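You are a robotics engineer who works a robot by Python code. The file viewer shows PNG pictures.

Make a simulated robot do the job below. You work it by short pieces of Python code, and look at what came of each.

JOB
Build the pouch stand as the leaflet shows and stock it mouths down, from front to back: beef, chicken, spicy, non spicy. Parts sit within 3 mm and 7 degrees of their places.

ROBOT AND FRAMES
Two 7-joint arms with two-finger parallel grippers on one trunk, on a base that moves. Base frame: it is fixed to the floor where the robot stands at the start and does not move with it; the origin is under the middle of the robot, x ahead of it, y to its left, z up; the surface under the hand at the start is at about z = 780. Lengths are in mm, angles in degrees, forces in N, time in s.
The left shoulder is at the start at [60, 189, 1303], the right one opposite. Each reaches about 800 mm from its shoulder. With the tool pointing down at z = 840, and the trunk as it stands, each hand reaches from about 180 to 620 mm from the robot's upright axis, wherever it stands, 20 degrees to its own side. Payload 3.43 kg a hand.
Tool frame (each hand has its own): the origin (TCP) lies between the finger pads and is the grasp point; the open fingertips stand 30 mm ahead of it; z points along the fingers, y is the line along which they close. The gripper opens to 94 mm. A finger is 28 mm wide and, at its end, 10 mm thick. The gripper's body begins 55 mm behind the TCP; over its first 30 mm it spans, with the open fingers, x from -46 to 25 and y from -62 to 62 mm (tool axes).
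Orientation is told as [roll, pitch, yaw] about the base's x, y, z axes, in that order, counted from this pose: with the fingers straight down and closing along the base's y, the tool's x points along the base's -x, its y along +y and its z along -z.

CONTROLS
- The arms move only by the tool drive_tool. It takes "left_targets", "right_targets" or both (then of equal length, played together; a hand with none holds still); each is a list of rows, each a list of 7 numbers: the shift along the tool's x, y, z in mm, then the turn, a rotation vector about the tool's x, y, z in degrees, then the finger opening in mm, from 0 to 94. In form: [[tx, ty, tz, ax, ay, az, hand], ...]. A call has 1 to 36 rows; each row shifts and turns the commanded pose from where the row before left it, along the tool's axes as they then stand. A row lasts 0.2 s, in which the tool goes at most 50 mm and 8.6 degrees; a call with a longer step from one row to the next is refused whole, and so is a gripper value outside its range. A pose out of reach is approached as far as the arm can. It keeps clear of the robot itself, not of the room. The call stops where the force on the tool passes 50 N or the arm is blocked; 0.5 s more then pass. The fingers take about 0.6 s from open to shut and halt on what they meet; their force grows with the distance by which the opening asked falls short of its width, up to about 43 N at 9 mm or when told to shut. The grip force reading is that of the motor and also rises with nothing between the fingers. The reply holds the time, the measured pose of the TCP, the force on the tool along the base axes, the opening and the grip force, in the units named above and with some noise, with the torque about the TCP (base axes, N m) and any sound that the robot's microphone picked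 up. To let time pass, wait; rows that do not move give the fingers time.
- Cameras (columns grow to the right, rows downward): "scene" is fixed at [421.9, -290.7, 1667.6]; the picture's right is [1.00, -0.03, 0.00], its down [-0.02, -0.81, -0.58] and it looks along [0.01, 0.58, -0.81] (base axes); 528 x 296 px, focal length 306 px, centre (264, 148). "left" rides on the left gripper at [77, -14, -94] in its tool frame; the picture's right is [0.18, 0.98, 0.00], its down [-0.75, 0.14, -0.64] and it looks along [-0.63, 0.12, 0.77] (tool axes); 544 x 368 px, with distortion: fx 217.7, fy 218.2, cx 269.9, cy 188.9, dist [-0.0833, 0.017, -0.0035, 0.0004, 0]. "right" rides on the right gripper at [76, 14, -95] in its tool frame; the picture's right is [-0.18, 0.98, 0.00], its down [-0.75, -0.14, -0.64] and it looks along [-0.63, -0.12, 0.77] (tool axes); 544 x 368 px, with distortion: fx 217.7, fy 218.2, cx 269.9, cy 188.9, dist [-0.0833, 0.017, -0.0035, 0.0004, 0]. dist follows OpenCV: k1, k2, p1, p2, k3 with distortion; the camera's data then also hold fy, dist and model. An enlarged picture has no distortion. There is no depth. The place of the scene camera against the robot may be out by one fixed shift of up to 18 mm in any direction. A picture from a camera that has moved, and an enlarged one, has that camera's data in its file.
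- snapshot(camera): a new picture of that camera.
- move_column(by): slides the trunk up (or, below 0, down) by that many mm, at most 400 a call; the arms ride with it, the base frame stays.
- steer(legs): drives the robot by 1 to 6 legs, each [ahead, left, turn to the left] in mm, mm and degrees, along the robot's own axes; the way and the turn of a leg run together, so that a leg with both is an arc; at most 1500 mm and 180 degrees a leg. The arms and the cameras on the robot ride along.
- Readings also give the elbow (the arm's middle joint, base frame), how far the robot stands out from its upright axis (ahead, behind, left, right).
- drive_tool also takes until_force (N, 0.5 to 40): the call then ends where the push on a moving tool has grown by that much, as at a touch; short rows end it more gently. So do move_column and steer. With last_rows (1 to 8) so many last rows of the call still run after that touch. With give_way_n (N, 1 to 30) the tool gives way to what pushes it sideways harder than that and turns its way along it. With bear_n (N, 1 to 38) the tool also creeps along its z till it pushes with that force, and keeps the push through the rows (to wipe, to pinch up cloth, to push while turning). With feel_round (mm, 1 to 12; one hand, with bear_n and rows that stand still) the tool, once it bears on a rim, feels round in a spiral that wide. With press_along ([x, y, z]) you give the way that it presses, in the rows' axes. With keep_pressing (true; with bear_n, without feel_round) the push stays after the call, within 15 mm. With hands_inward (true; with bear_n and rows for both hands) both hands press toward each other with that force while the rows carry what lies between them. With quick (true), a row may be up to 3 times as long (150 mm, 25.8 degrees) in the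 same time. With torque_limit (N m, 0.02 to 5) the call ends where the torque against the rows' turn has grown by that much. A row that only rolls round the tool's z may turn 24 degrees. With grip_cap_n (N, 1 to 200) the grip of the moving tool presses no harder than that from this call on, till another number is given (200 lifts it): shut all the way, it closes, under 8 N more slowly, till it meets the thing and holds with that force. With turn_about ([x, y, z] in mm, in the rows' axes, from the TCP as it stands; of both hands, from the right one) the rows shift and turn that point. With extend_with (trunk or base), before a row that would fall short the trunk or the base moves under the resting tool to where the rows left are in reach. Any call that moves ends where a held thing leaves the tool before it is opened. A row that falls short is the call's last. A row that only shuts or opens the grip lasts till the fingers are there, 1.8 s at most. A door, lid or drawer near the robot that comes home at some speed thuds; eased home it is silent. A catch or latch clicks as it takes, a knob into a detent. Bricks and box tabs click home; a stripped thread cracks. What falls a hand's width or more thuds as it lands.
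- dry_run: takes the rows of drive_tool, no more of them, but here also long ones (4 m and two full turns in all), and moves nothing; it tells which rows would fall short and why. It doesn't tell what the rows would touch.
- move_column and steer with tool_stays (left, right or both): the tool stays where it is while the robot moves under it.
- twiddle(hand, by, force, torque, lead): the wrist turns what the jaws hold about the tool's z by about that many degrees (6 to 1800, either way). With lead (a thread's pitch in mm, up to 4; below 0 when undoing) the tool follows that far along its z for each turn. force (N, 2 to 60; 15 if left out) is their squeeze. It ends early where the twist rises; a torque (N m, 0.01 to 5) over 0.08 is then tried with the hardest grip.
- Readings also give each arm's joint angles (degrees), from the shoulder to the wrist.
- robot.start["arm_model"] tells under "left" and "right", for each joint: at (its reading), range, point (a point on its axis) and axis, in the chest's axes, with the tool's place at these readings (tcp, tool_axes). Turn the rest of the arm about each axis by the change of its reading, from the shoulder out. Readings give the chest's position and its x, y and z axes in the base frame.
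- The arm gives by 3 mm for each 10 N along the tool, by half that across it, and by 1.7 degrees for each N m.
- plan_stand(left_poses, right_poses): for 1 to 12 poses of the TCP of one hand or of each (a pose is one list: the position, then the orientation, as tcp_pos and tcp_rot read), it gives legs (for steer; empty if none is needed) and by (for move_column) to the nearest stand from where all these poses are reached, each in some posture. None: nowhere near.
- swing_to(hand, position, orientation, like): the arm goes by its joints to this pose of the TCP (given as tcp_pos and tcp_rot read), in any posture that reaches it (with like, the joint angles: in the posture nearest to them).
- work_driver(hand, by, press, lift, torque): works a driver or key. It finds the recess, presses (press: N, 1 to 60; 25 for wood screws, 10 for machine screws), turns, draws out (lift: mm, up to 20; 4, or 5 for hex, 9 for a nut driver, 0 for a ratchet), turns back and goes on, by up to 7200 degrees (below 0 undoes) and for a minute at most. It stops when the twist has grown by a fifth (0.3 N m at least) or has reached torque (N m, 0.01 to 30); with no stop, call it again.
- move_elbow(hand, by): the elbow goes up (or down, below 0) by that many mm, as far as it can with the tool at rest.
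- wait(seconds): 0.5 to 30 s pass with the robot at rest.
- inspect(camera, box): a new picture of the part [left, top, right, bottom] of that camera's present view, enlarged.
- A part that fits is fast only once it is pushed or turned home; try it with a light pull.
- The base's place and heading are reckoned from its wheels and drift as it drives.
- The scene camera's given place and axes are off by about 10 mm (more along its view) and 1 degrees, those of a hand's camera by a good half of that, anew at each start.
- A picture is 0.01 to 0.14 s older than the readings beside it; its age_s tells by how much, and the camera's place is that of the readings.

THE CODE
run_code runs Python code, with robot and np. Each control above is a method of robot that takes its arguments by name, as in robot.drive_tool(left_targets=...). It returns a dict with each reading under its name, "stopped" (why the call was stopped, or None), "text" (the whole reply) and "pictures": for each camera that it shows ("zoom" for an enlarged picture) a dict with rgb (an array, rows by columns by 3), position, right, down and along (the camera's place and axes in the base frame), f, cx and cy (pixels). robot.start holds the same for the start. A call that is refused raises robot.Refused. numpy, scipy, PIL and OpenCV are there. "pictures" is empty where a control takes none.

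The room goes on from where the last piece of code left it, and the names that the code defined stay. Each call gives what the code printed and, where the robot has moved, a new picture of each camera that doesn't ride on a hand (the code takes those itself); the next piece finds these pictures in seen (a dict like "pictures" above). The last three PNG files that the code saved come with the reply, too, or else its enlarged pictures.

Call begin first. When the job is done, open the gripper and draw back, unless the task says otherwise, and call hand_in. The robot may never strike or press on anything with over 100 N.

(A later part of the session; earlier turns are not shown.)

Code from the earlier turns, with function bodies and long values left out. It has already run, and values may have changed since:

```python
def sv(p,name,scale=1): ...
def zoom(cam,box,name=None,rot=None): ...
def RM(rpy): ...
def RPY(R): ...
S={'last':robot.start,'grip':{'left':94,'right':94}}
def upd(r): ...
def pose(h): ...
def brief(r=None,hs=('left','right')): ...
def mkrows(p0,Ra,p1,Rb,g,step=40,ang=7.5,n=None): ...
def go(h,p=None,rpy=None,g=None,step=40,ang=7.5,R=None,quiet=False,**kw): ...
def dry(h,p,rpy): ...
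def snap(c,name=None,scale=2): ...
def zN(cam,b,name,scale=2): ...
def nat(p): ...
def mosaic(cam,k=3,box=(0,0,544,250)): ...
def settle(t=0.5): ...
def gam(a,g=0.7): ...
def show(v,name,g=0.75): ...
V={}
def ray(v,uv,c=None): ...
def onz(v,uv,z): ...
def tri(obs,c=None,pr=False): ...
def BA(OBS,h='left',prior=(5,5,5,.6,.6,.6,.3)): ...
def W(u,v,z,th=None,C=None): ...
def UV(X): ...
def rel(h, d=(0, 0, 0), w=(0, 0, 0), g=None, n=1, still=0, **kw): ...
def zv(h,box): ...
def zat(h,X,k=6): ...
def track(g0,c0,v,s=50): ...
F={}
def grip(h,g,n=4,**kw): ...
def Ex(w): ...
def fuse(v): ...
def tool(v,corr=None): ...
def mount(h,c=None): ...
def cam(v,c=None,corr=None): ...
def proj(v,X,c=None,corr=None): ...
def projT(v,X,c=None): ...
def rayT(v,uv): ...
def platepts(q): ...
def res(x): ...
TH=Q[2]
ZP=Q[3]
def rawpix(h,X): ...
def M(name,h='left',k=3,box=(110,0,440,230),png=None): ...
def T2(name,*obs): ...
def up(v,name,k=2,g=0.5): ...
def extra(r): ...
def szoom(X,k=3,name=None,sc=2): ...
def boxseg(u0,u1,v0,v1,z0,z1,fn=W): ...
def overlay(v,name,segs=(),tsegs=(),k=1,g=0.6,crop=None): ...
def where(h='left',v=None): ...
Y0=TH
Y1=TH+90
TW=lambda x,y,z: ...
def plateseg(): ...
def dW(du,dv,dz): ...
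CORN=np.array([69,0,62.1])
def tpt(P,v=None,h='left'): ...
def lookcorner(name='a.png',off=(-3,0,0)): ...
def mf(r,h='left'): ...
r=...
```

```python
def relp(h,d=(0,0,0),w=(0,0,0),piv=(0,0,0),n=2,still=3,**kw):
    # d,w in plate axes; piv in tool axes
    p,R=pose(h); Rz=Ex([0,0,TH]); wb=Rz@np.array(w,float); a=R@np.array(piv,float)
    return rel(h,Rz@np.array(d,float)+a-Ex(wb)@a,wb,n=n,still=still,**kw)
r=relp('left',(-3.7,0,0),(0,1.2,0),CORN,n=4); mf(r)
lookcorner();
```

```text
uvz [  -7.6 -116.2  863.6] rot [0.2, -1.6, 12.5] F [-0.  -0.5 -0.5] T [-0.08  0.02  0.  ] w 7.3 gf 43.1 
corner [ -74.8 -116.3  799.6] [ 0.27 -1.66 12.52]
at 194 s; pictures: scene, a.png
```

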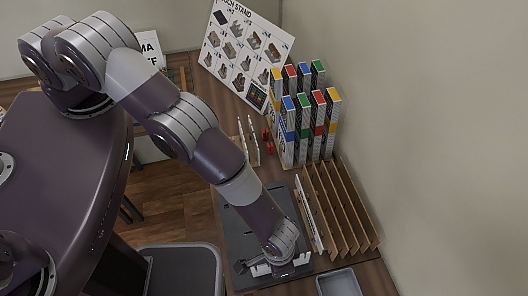

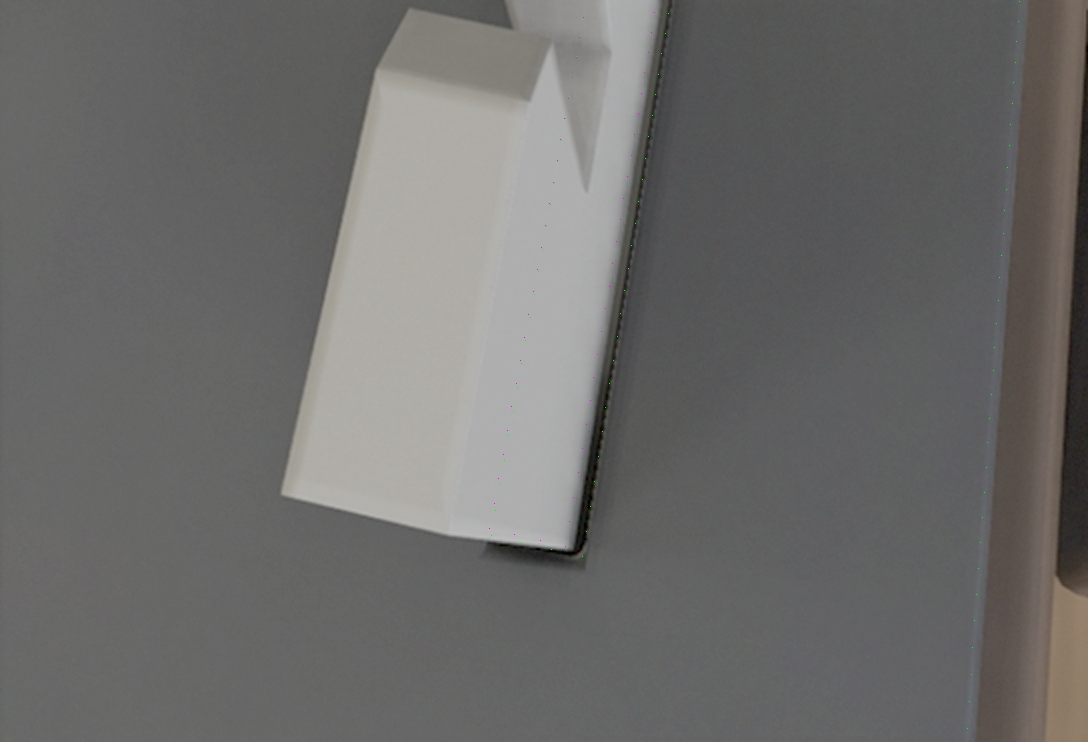

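```python
r=relp('left',(0,-0.2,0),(0,0.8,0),CORN); f,t=mf(r)
if f[2]<1.5:
    r=relp('left',(0,0,0),(0,0.7,0),CORN); f,t=mf(r)
for i in range(8):
    if f[2]>3: break
    r=relp('left',(0,0,-1.5),n=1); f,t=mf(r)
lookcorner();
```

```text
uvz [  -7.5 -118.3  863.6] rot [0.3, -1.3, 12.6] F [ 0.3  0.  -0.5] T [ 0.   -0.07 -0.02] w 7.3 gf 42.9 
uvz [  -7. -116.  862.] rot [0.1, -0.5, 12.5] F [-0.  -0.2 -0.2] T [ 0.01 -0.01  0.  ] w 7.3 gf 42.6 
uvz [  -6.6 -117.4  860.9] rot [0.1, -0.6, 12.5] F [ 0.3 -0.3 -0.2] T [ 0.01 -0.02 -0.01] w 7.3 gf 42.5 
uvz [  -7.4 -116.9  859.1] rot [0.1, -0.5, 12.5] F [ 0.   0.4 -0.4] T [ 0.01 -0.01  0.  ] w 7.3 gf 42.6 
uvz [  -6.5 -117.2  856.8] rot [0.1, -0.5, 12.5] F [-0.2  0.4 -0.4] T [-0.02  0.01  0.03] w 7.3 gf 43.0 
uvz [  -5.7 -116.5  857.9] rot [0.0, -0.1, 12.6] F [ 0.7 -0.3  2.4] T [-0.01  0.18  0.02] w 7.3 gf 43.3 
uvz [  -5.5 -116.5  857.6] rot [0.0, 0.3, 12.6] F [ 1.2 -0.3  5. ] T [-0.01  0.26  0.02] w 7.3 gf 43.3 
corner [ -74.9 -116.4  795.5] [ 0.05  0.23 12.55]
at 201 s; pictures: scene, a.png
```

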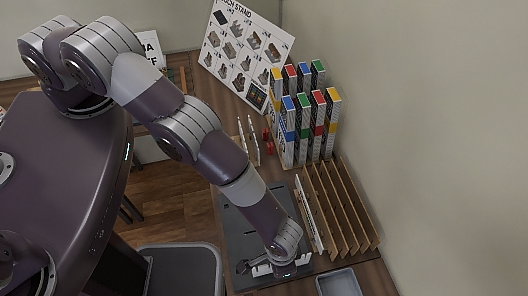

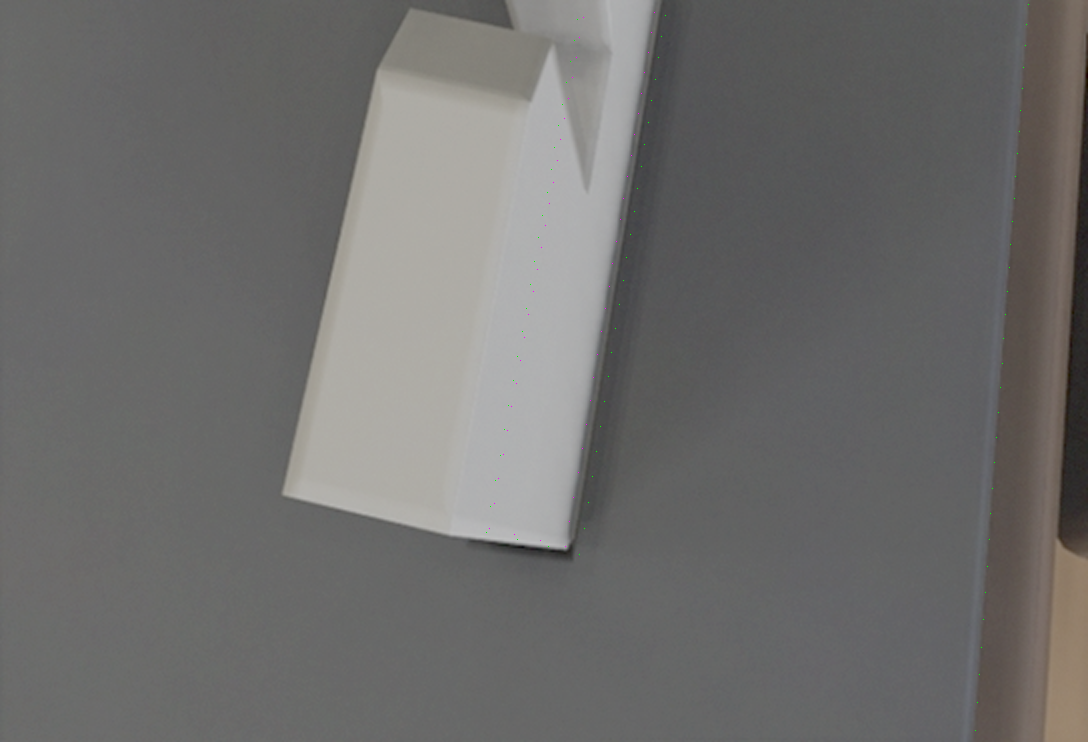

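```python
def onu(v,uv,u):
    p,d=ray(v,uv); n=dW(1,0,0); return p+d*((W(u,0,0)-p)@n)/(d@n)
def onv(v,uv,vv):
    p,d=ray(v,uv); n=dW(0,1,0); return p+d*((W(0,vv,0)-p)@n)/(d@n)
X=UV(onz(F[94],(651,77),ZP)); print(X,UV(onu(F[94],(649,98),X[0])))
X=UV(onz(V['s1'],np.array([540,228])/2,ZP)); print(X,UV(onu(V['s1'],np.array([535,275])/2,X[0])))
r=relp('left',(0,0,0),(0,0.5,0),CORN); f,t=mf(r)
r=relp('left',(0,0,-1.2),n=1); f,t=mf(r)
v=M('t',box=(130,0,400,220),k=3); print(where(v=v))
szoom(W(0,-117,830),5,'a.png');
```

```text
[ 75.25991314  -0.09964115 802.35466842] [ 75.25991314  -0.44282539 792.58162687]
[-102.31681378   95.01896836  802.35466842] [-102.31681378   94.491688    790.16343919]
uvz [  -5.4 -116.6  857.5] rot [0.0, 0.3, 12.6] F [-0.1  0.1  4.8] T [-0.02  0.04  0.02] w 7.3 gf 43.0 
uvz [  -5.3 -116.7  857.5] rot [0.1, 0.3, 12.6] F [-0.5  0.6  9. ] T [ 0.02  0.08 -0.02] w 7.3 gf 42.9 
(array([  -5.5, -117.1,  857.2]), array([ 0.14,  0.26, 12.54]))
at 204 s; pictures: scene, a.png
```

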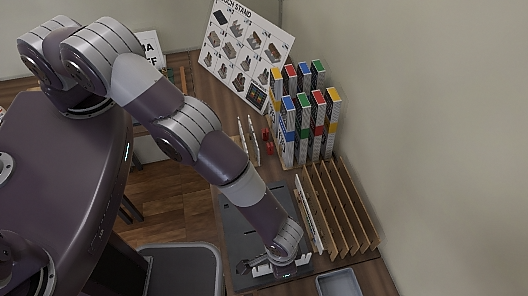

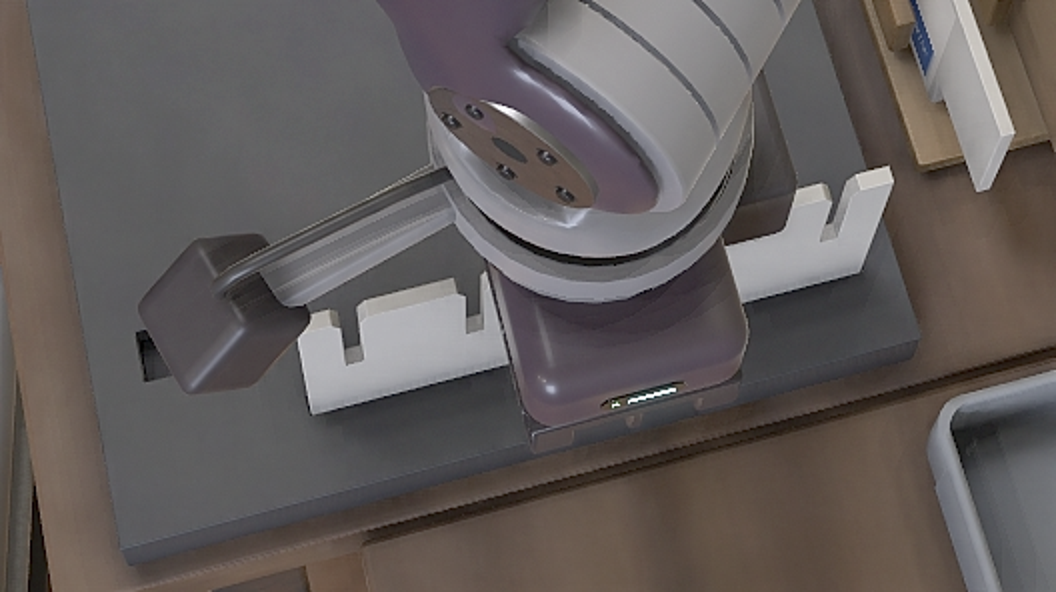

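```python
for i in range(4):
    r=relp('left',(0,0,-1.0),n=1); f,t=mf(r)
    if f[2]>19: break
lookcorner();
```

```text
uvz [  -5.4 -116.8  857.5] rot [0.0, 0.3, 12.6] F [-0.1  0.8  9.5] T [ 0.02  0.07 -0.01] w 7.3 gf 43.2 
uvz [  -5.3 -116.9  857.4] rot [0.1, 0.3, 12.6] F [-0.6  0.9 11.9] T [0.08 0.07 0.  ] w 7.3 gf 43.2 
uvz [  -6.4 -118.5  856.5] rot [0.1, 0.3, 12.6] F [-1.2  2.1 16.7] T [ 0.13  0.11 -0.01] w 7.3 gf 43.3 
uvz [  -6.3 -118.5  856.5] rot [0.1, 0.3, 12.6] F [-0.8  2.  16.3] T [0.09 0.08 0.03] w 7.3 gf 43.0 
corner [ -75.2 -118.2  794.2] [ 0.18  0.26 12.58]
at 207 s; pictures: scene, a.png
```

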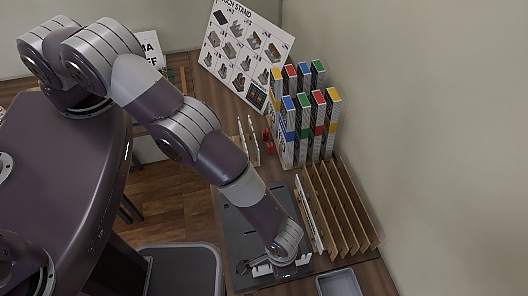

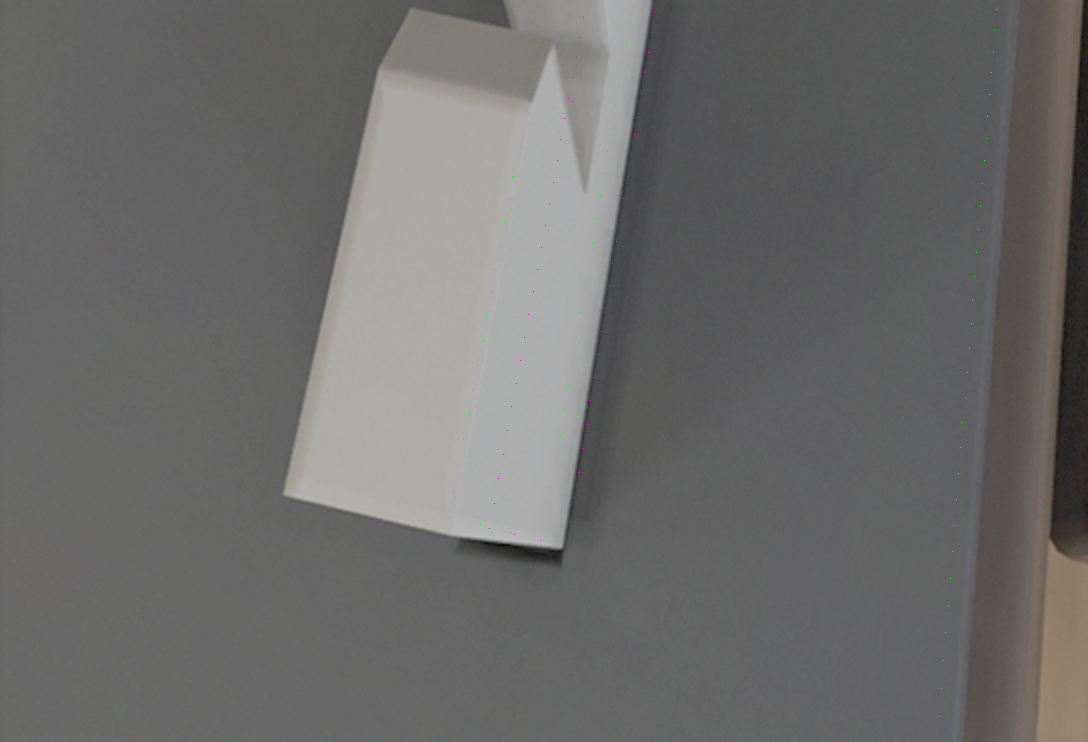

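```python
r=relp('left',(0,0.7,5.0),n=3); mf(r)
r=grip('left',20,4); mf(r)
r=relp('left',(0,0,75),n=5,still=0,until_force=5); mf(r)
go('left',W(-40,-40,960),[0,0,Y0-45],g=60)
v=M('k0',box=(100,0,450,230),png='a.png')
go('left',W(-100,0,900),[0,-30,Y0],until_force=5)
settle(); V['k1']=zat('left',W(75,0,800),6); up(V['k1'],'b.png')
```

```text
uvz [  -6.3 -116.8  856.8] rot [-0.1, 0.3, 12.6] F [-1.3 -0.7  6.7] T [-0.09  0.01 -0.03] w 7.3 gf 43.1 
uvz [  -5. -118.  857.] rot [-0.3, 0.3, 12.4] F [ 0.1 -0.3  0.2] T [-0.03  0.05 -0.03] w 19.8 gf 0.1 
uvz [  -4.4 -117.1  928.9] rot [0.3, 0.3, 12.6] F [ 0.1  0.3 -0.3] T [-0.03  0.02  0.02] w 19.8 gf 0.1 
left [401.6  -8.  959.8] [ -0.1  -0.1 -32.1] F [-0.4, -1.1, -0.6] T [-0.02, -0.03, 0.0] w 60.2 gf 0.0
left [333.4  18.6 899.5] [  0.  -30.4  12.9] F [0.4, -0.2, 0.2] T [-0.01, 0.01, 0.0] w 60.2 gf 0.0
at 221 s; pictures: scene, a.png, b.png
```

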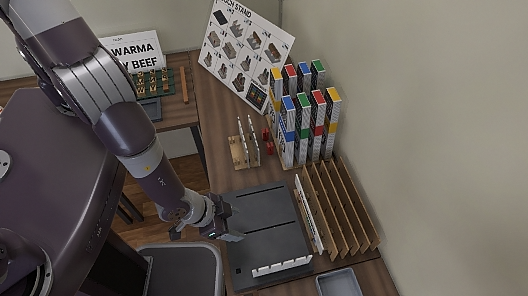

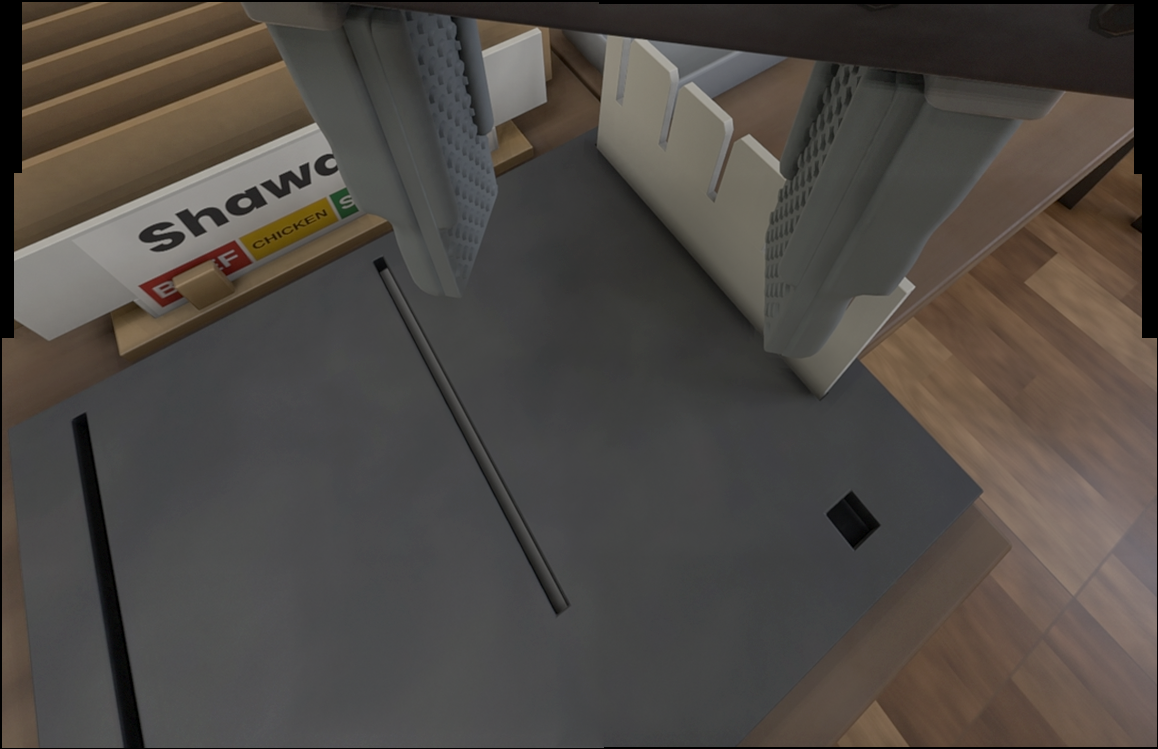

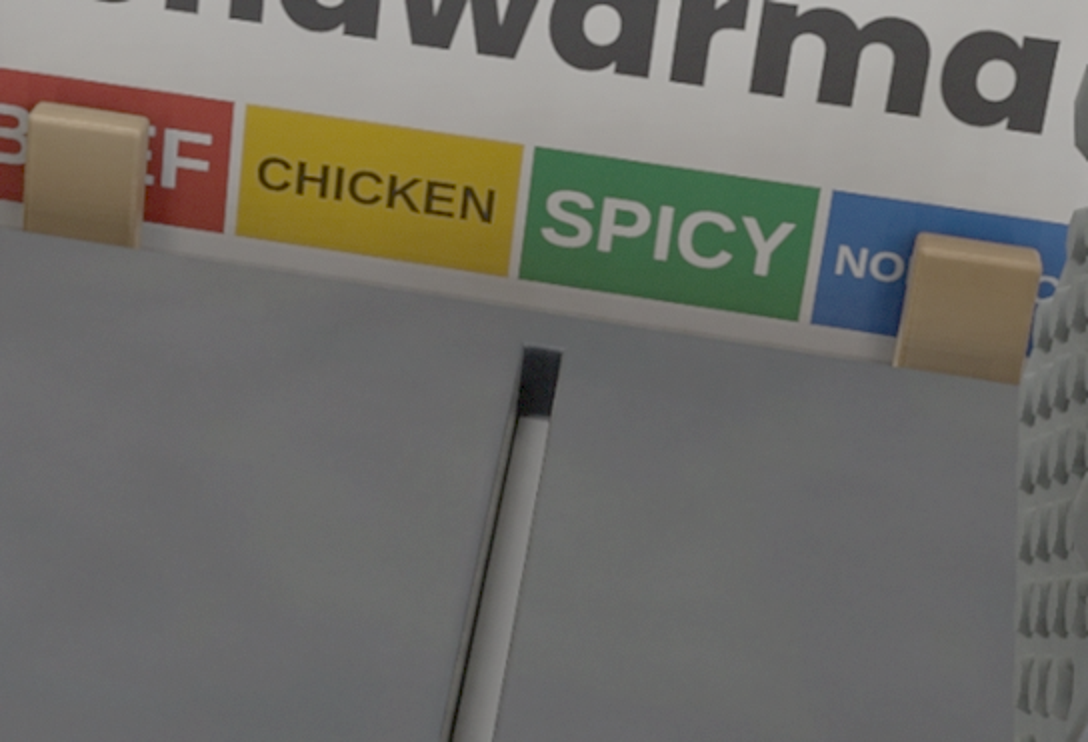

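```python
v=V['k1']; X=UV(onu(v,np.array([543,348])/2,75.4)); print(X,UV(onu(v,np.array([535,416])/2,75)))
v=V['k0']
for uv in [(598,146),(821,397),(908,288),(686,86),(723,126),(741,141),(636,42),(671,77),(621,104),(665,150),(713,201)]:
    print(uv,np.round(UV(onv(v,uv,-115)),1))
v=V['c0']
print('rack comb B front face')
for uv in [(724,408),(677,487),(653,440),(553,420),(457,401),(367,384),(279,366),(569,377),(658,394),(303,410)]:
    print(uv,np.round(UV(onu(v,uv,-15.5)),1))
overlay(V['k0'],'a.png',plateseg()+boxseg(-74.5,74.5,-119,-115,ZP,882.5),k=1.2)
```

```text
[ 75.4         -0.35780008 801.56722894] [ 75.          -0.50266028 792.36651446]
(598, 146) [  73.7 -115.   802.8]
(821, 397) [ -74.5 -115.   804.1]
(908, 288) [ -74.7 -115.   892.4]
(686, 86) [  20.  -115.   890.8]
(723, 126) [  -0.  -115.   888.5]
(741, 141) [  -8.8 -115.   889.3]
(636, 42) [  49.3 -115.   889.6]
(671, 77) [  28.1 -115.   888.6]
(621, 104) [  56.7 -115.   848.7]
(665, 150) [  26.1 -115.   848.6]
(713, 201) [  -3.5 -115.   848.1]
rack comb B front face
(724, 408) [-15.5 216.4 878.3]
(677, 487) [-15.5 216.6 788.8]
(653, 440) [-15.5 230.8 839.1]
(553, 420) [-15.5 262.5 839.4]
(457, 401) [-15.5 294.  839.4]
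(367, 384) [-15.5 324.7 838.6]
(279, 366) [-15.5 355.6 839.3]
(569, 377) [-15.5 257.7 879.5]
(658, 394) [-15.5 233.8 879.4]
(303, 410) [-15.5 363.1 789.3]
at 221 s; pictures: a.png
```

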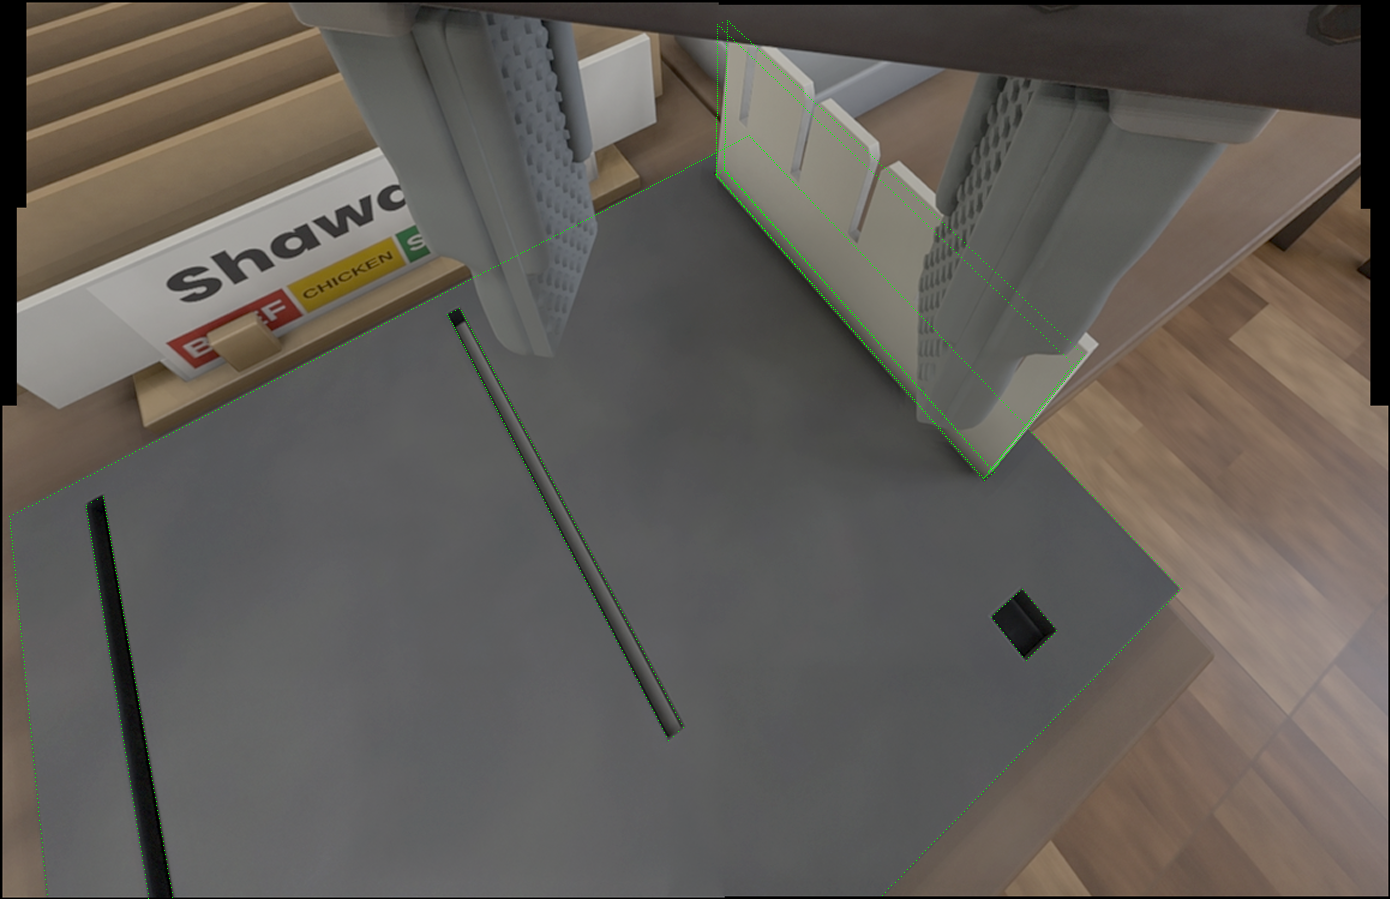

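```python
go('left',W(-100,-20,960),[0,-15,Y0],quiet=True)
go('left',W(-40,-110,960),[0,0,Y0],g=94)
v=M('k2',box=(130,0,400,220))
overlay(v,'a.png',plateseg()+boxseg(-74.5,74.5,-119,-115,ZP,882.5),k=1.3)
```

```text
left [417.9 -74.6 960.2] [ 0.1 -0.3 13. ] F [-0.8, -0.9, 0.5] T [-0.03, -0.01, 0.05] w 93.8 gf 0.0
at 224 s; pictures: scene, a.png
```

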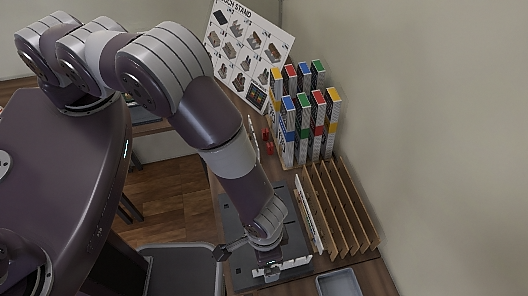

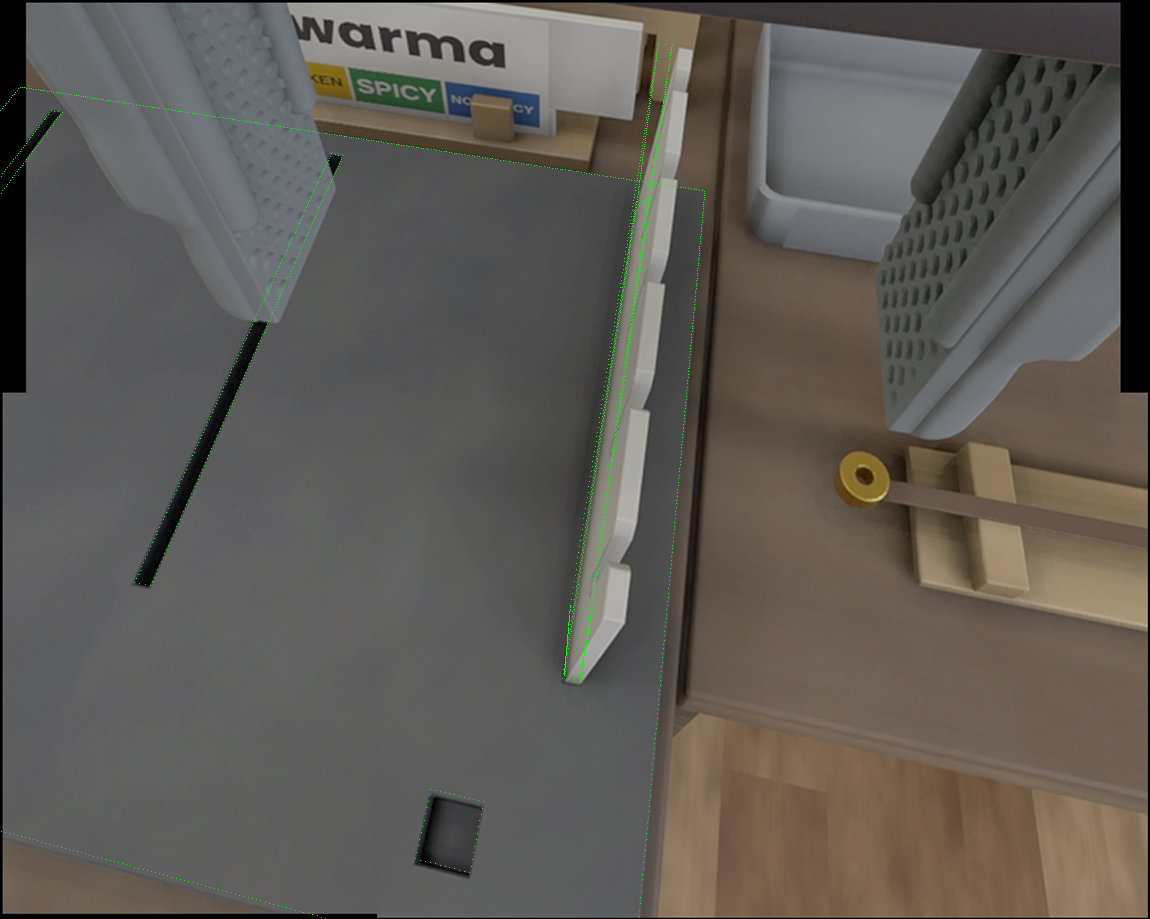

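```python
go('left',W(-6,-119,925),[0,0,Y0],g=30)
r=go('left',W(-6,-117,892),[0,0,Y0],until_force=3)
def slowgrip(h,g1,rate=2.0,still=2):
    g0=S['grip'][h]; n=max(1,int(np.ceil(abs(g1-g0)/rate)))
    rows=[[0,0,0,0,0,0,float(g)] for g in np.linspace(g0,g1,n+1)[1:]]+[[0,0,0,0,0,0,g1]]*still
    S['grip'][h]=g1; r=upd(robot.drive_tool(**{h+'_targets':rows})); e=extra(r)
    if e: print(e)
    return r
r=slowgrip('left',5.5,3.5); mf(r)
v=M('t',box=(170,0,380,200)); print(where(v=v))
overlay(v,'a.png',plateseg()+boxseg(-74.5,74.5,-119,-115,ZP,882.5),k=1.3)
```

```text
left [453.5 -75.6 925.7] [-0.2  0.4 13. ] F [-0.3, 1.0, -0.9] T [-0.03, 0.01, 0.0] w 29.5 gf 0.0
left [452.2 -73.9 892.8] [ 0.4 -0.2 13. ] F [0.9, -0.4, 0.0] T [-0.04, -0.03, 0.0] w 29.5 gf 0.0
uvz [  -7.1 -116.5  892.8] rot [0.4, -0.1, 13.1] F [-0.1 -0.1 -0. ] T [0.03 0.02 0.06] w 5.6 gf 0.0 
(array([  -7.2, -116.6,  893.5]), array([ 0.31, -0.07, 13.08]))
at 230 s; pictures: scene, a.png
```

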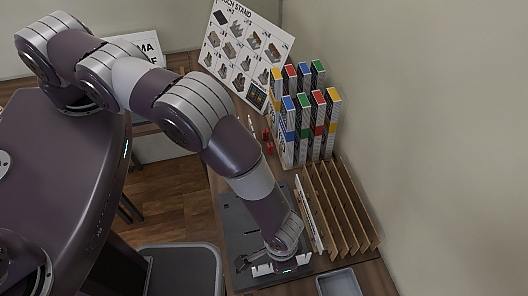

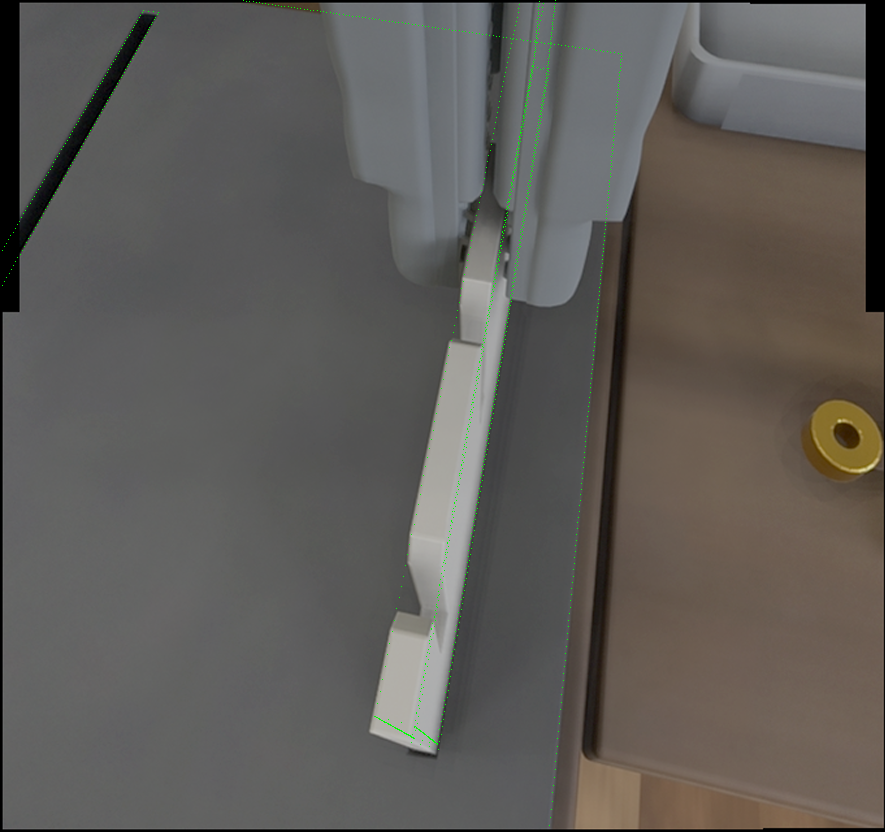

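```python
r=slowgrip('left',26,4); mf(r)
r=relp('left',(0,0,45),n=4,still=0); 
go('left',W(-30,-110,950),[0,0,Y0],g=94)
v=M('k3',box=(170,0,380,200))
overlay(v,'a.png',plateseg()+boxseg(-74.5,74.5,-119,-115,ZP,882.5),k=1.3)
```

```text
uvz [  -7.3 -116.4  892.3] rot [0.3, -0.1, 13.1] F [ 0.2  0.1 -0.2] T [-0.   -0.02 -0.01] w 25.5 gf 0.0 
left [426.8 -71.9 948.2] [-0.2  0.1 13. ] F [-0.6, 0.6, -0.9] T [0.04, -0.02, 0.01] w 94.0 gf 0.0
at 235 s; pictures: scene, a.png
```

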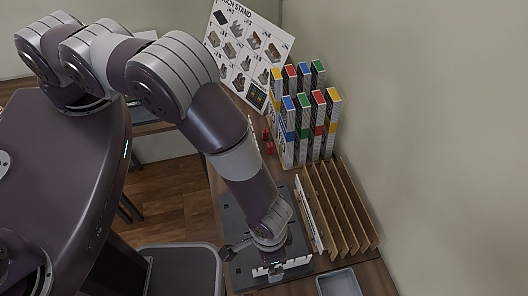

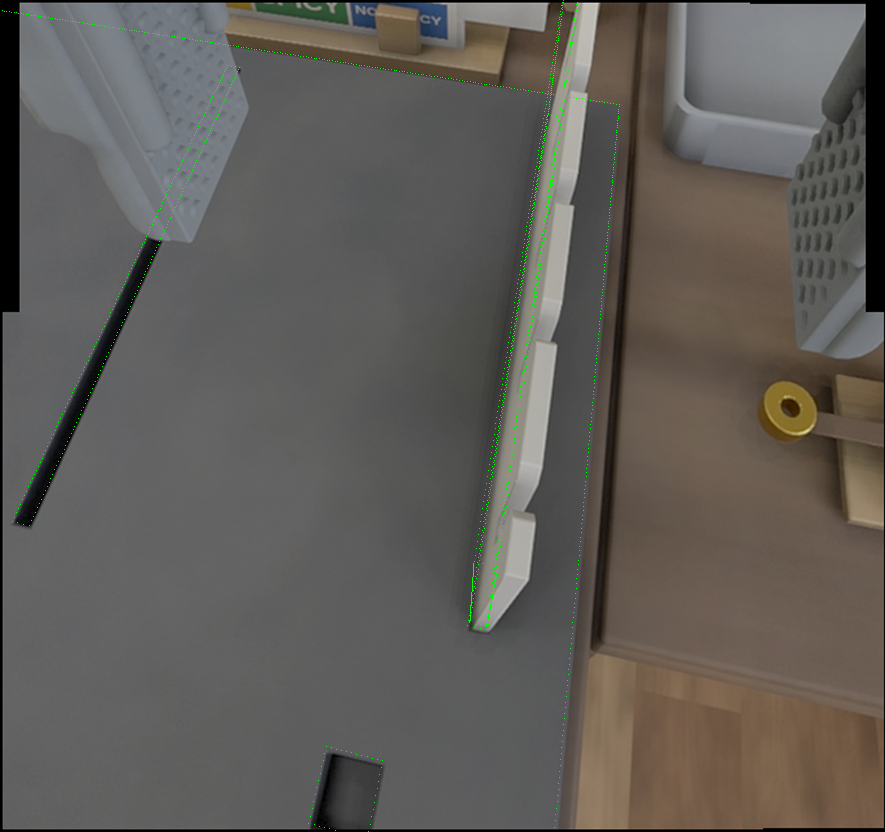

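```python
def pickcomb(u):
    go('left',W(-40,100,975),[0,0,Y1-40],g=16,quiet=True)
    go('left',W(u,285,960),[0,0,Y1],quiet=True)
    go('left',W(u,285,915),[0,0,Y1],until_force=5,quiet=True)
    v=M('t',box=(170,0,380,200),k=3); print(where(v=v))
    overlay(v,'a.png',boxseg(u-2,u+2,216.7,365.7,789.7,878.6),k=1)
pickcomb(-13.5)
```

```text
(array([-15.3, 285. , 914.4]), array([ -0.06,   0.05, 102.83]))
at 242 s; pictures: scene, a.png
```

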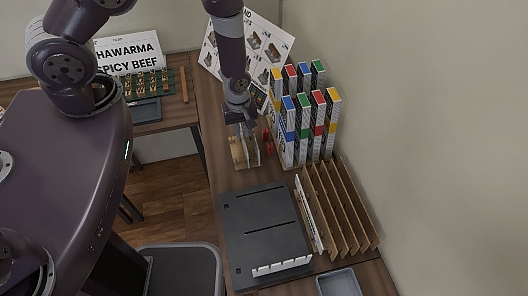

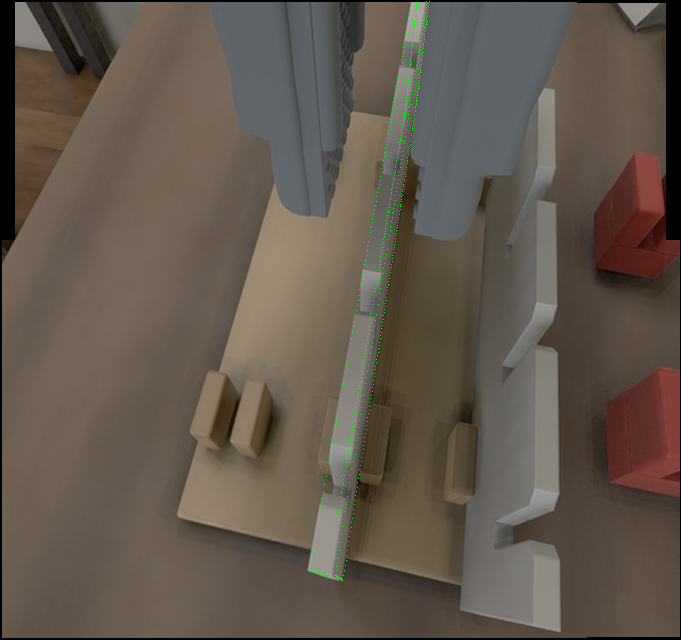

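```python
def takecomb(du,dz):
    r=relp('left',(du,0,0),n=1,still=0)
    r=relp('left',(0,0,dz),n=12,still=1,until_force=5); mf(r); assert not r['stopped']
    r=grip('left',0,5); mf(r); assert 6<r['left_gripper_width']<9
    r=rel('left',(0,0,25),n=8,until_force=10); mf(r); assert not r['stopped']
    r=rel('left',(0,0,95),n=4)
def overslot(vv):
    go('left',W(-40,max(100,vv),975),[0,0,Y1-30],quiet=True)
    go('left',W(-6,vv,965),[0,0,Y0],quiet=True)
    r=go('left',W(-5.5,vv,885),[0,-3,Y0],until_force=4,quiet=True); assert not r['stopped']
    settle(); v=zat('left',tpt(CORN),6); c=UV(tpt(CORN,v)); yaw=RPY(tool(v)[1])[2]; print(c,yaw)
    r=relp('left',(-71-c[0],vv-c[1],806-c[2]),(0,0,TH-0.25-yaw),CORN,n=6,still=2,until_force=3); mf(r)
    lookcorner()
takecomb(1.7,-62.6); overslot(0)
```

```text
uvz [-14.1 283.6 850.8] rot [0.1, 0.0, 102.8] F [ 0.2 -0.   0.6] T [-0.02  0.    0.03] w 16.5 gf 0.0 
uvz [-14.6 283.6 851.7] rot [0.0, 0.0, 102.7] F [1.9 0.  0. ] T [-0.02 -0.1  -0.09] w 7.3 gf 43.2 
uvz [-13.8 283.6 876.6] rot [0.1, 0.0, 102.8] F [-0.6 -0.5 -0.5] T [ 0.05  0.01 -0.01] w 7.3 gf 43.2 
[-70.55092194   0.82385263 818.14262947] 12.533154257854877
uvz [ -5.8  -2.  870.5] rot [0.2, -3.1, 12.9] F [ 0.4 -0.3 -0.6] T [0. 0. 0.] w 7.3 gf 42.7 
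corner [-72.   -1.8 805.3] [ 0.2  -3.12 12.93]
at 261 s; pictures: scene, a.png
```

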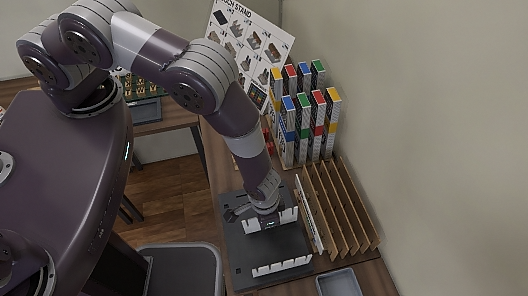

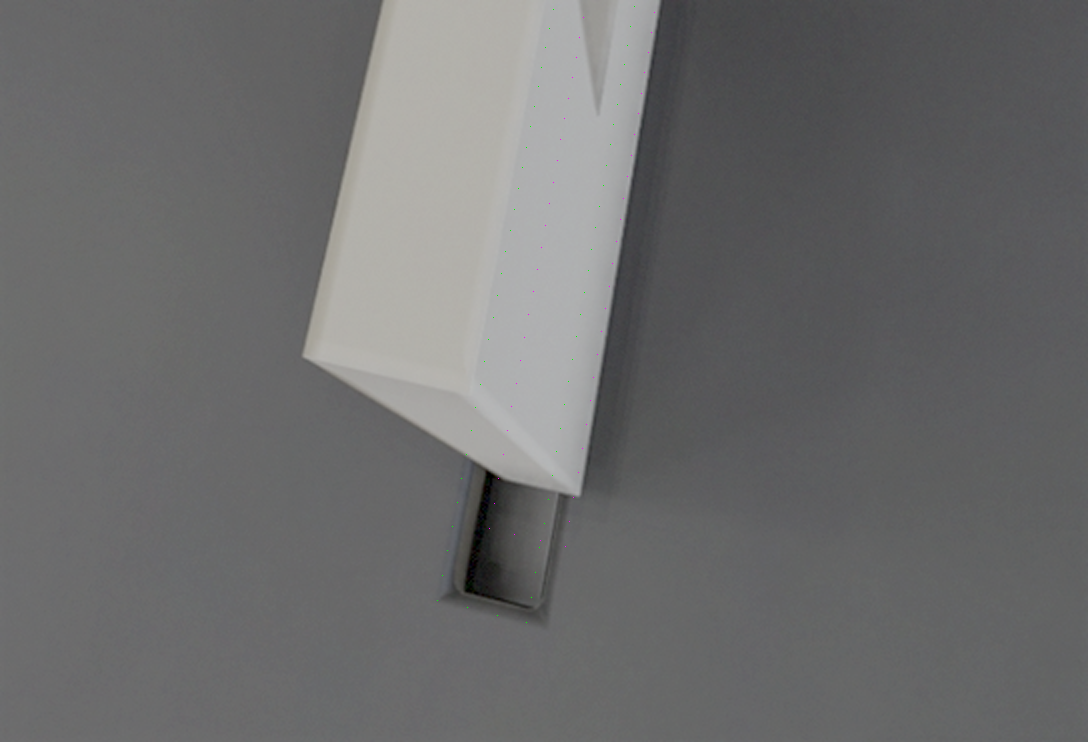

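```python
def setcorn(uv,z=62.1):
    global CORN
    t,d=rayT(V['t'],np.array(uv)/2); X=t+d*(z-t[2])/d[2]; print('corner in tool',np.round(X,2)); CORN=np.array([X[0],0,z])
setcorn((580,496))
r=relp('left',(-1,1.3,0),(0,0,-0.2),CORN); mf(r)
lookcorner();
```

```text
corner in tool [66.88 -2.3  62.1 ]
uvz [ -6.2   0.5 870.9] rot [0.2, -3.1, 12.4] F [-0.1  0.3 -0.2] T [0.02 0.01 0.03] w 7.3 gf 42.4 
corner [-70.4   0.7 805.9] [ 0.25 -3.02 12.44]
at 262 s; pictures: scene, a.png
```

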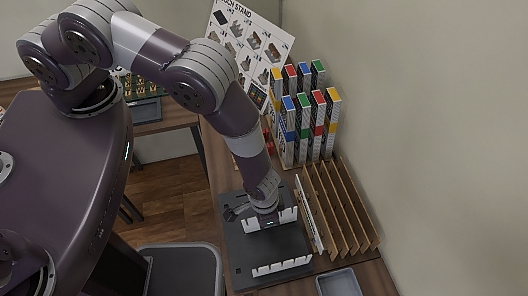

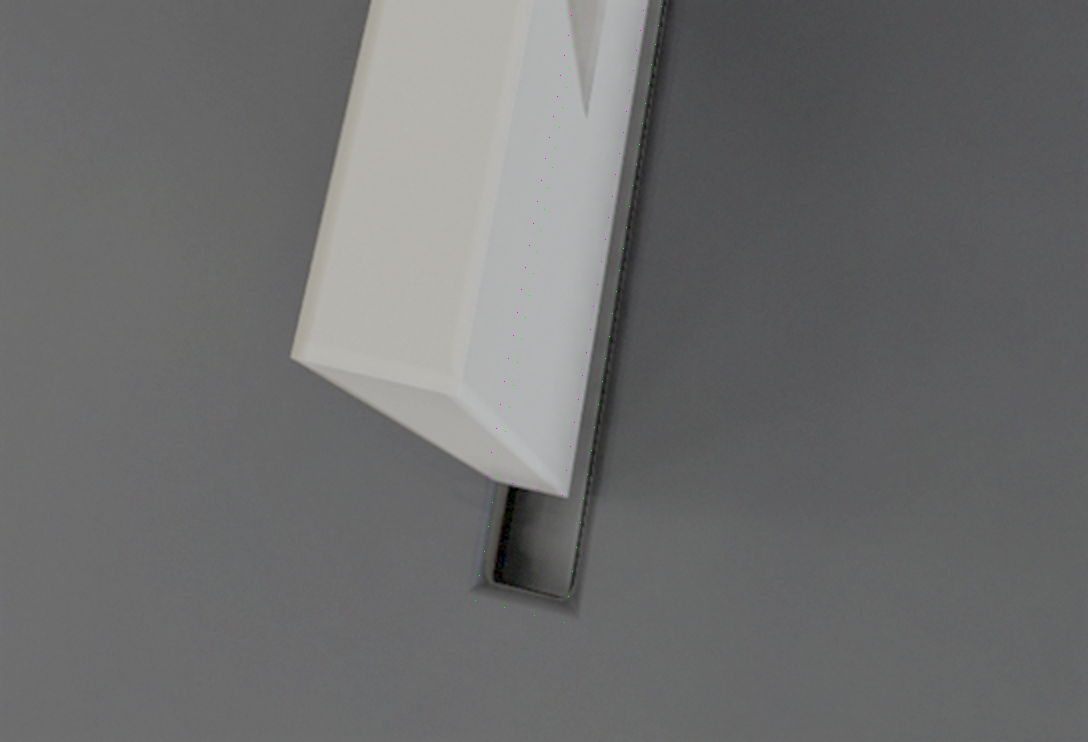

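```python
r=relp('left',(0,-0.6,-1.2),(0,0,0.1),CORN); f,t=mf(r)
for i in range(3):
    r=rel('left',(0,0,-1.6),n=1,still=3); f,t=mf(r)
    if f[2]>1.0: break
lookcorner();
```

```text
uvz [ -6.6   1.  869.7] rot [0.2, -3.1, 12.4] F [ 0.3  0.3 -0.2] T [ 0.   -0.03  0.01] w 7.3 gf 43.1 
uvz [ -8.4   1.  868.7] rot [0.2, -3.1, 12.4] F [-0.1 -0.1 -0.1] T [ 0.01 -0.02 -0.02] w 7.3 gf 43.0 
uvz [ -5.7  -1.2 867.7] rot [0.2, -3.1, 12.4] F [ 0.3 -0.6 -0.6] T [-0.04 -0.    0.02] w 7.3 gf 43.1 
uvz [ -7.6  -0.2 866.2] rot [0.2, -3.1, 12.4] F [-0.1 -0.1 -0.4] T [ 0.07 -0.02 -0.02] w 7.3 gf 43.1 
corner [-71.    0.4 800.5] [ 0.23 -3.09 12.42]
at 266 s; pictures: scene, a.png
```

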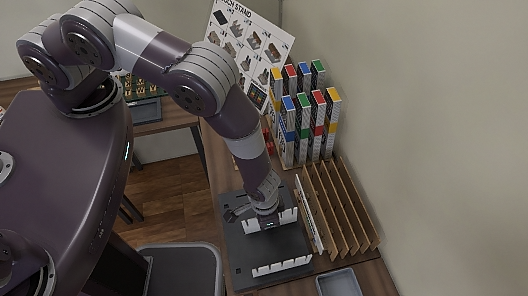

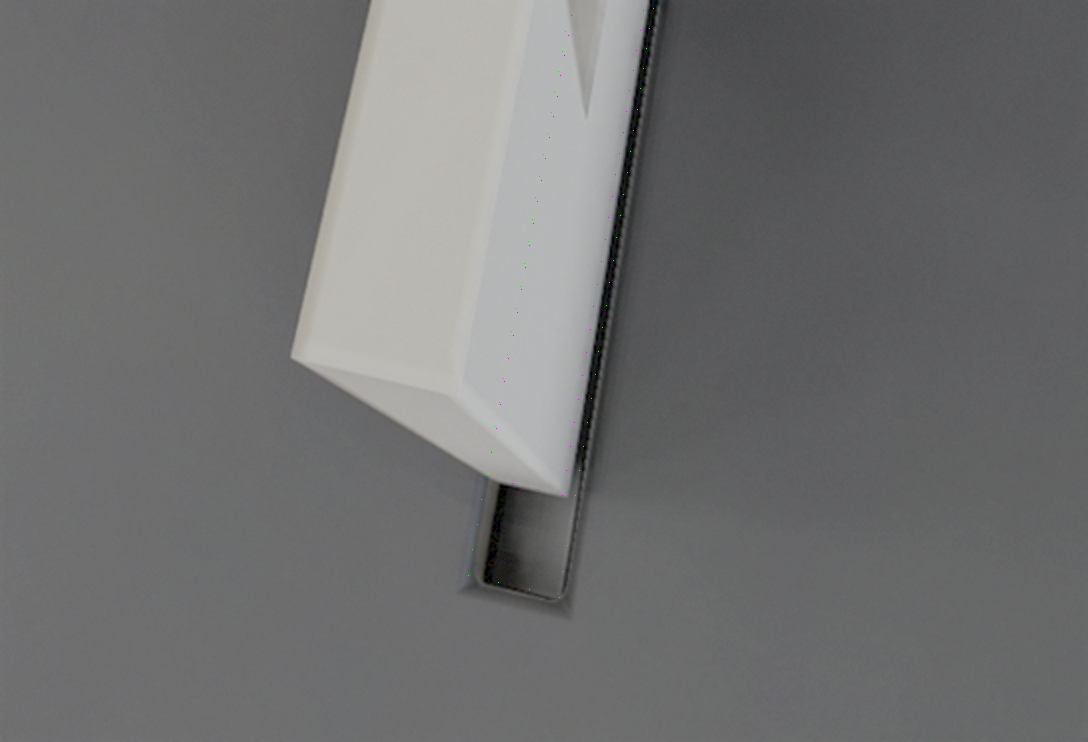

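```python
r=relp('left',(-4.3,-0.1,-1.0),(0,1.2,0),CORN,n=4); mf(r)
lookcorner();
```

```text
uvz [ -9.3   0.5 862. ] rot [0.3, -1.9, 12.5] F [0.6 0.4 0. ] T [ 0.01 -0.07  0.04] w 7.3 gf 42.9 
corner [-74.5   0.2 798.2] [ 0.23 -1.92 12.48]
at 267 s; pictures: scene, a.png
```

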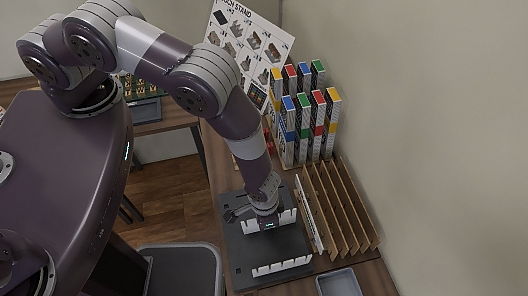

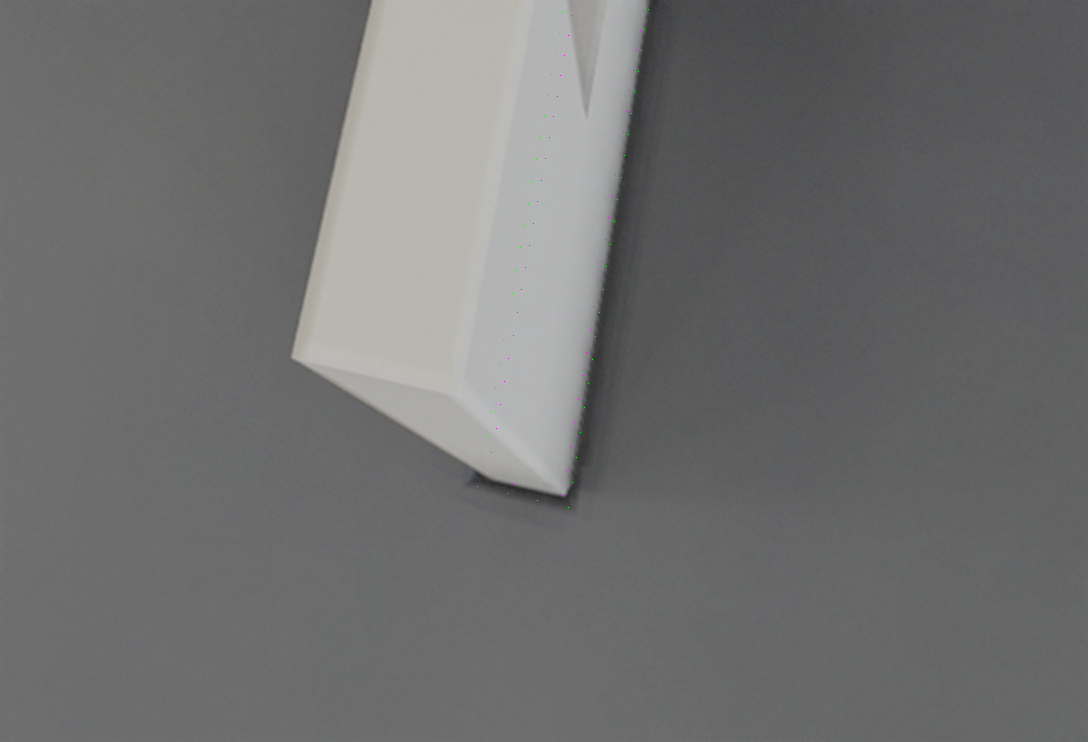

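```python
def seat():
    for w in (1.0,1.0):
        r=relp('left',(0.1,0,0),(0,w,0),CORN); f,t=mf(r)
        if f[2]>2: return
    for i in range(8):
        if f[2]>6: break
        r=relp('left',(0,0,-1.5),n=1); f,t=mf(r)
seat(); lookcorner();
```

```text
uvz [ -8.6   0.1 862.5] rot [0.4, -0.8, 12.6] F [ 0.9  0.  -0.2] T [-0.02 -0.03  0.03] w 7.3 gf 42.4 
uvz [ -6.7   0.2 859.2] rot [0.3, 0.1, 12.6] F [ 0.7 -0.2 -0.5] T [ 0.02 -0.08  0.03] w 7.3 gf 42.8 
uvz [ -8.3  -0.6 858.6] rot [0.3, 0.1, 12.6] F [ 0.9 -0.2 -0.2] T [0.   0.   0.04] w 7.3 gf 43.1 
uvz [ -7.9  -0.3 857.1] rot [0.4, 0.1, 12.5] F [ 1.1  0.2 -0. ] T [-0.02 -0.04 -0.01] w 7.3 gf 42.6 
uvz [ -8.   -0.4 856.5] rot [0.3, 0.1, 12.5] F [ 0.8  0.1 -0.2] T [-0.04 -0.03  0.02] w 7.3 gf 42.6 
uvz [ -7.8   0.  854.6] rot [0.5, 0.0, 12.6] F [0.4 1.2 0.5] T [ 0.07 -0.09  0.04] w 7.3 gf 42.8 
uvz [ -7.8   0.1 854.6] rot [0.5, 0.0, 12.6] F [-0.7  0.4  5. ] T [ 0.01 -0.01  0.03] w 7.3 gf 43.0 
uvz [ -7.7   0.1 854.5] rot [0.5, 0.0, 12.6] F [-0.9  1.1  7.7] T [ 0.03 -0.04  0.  ] w 7.3 gf 43.1 
corner [-75.1   0.2 792.8] [ 0.45  0.04 12.6 ]
at 275 s; pictures: scene, a.png
```

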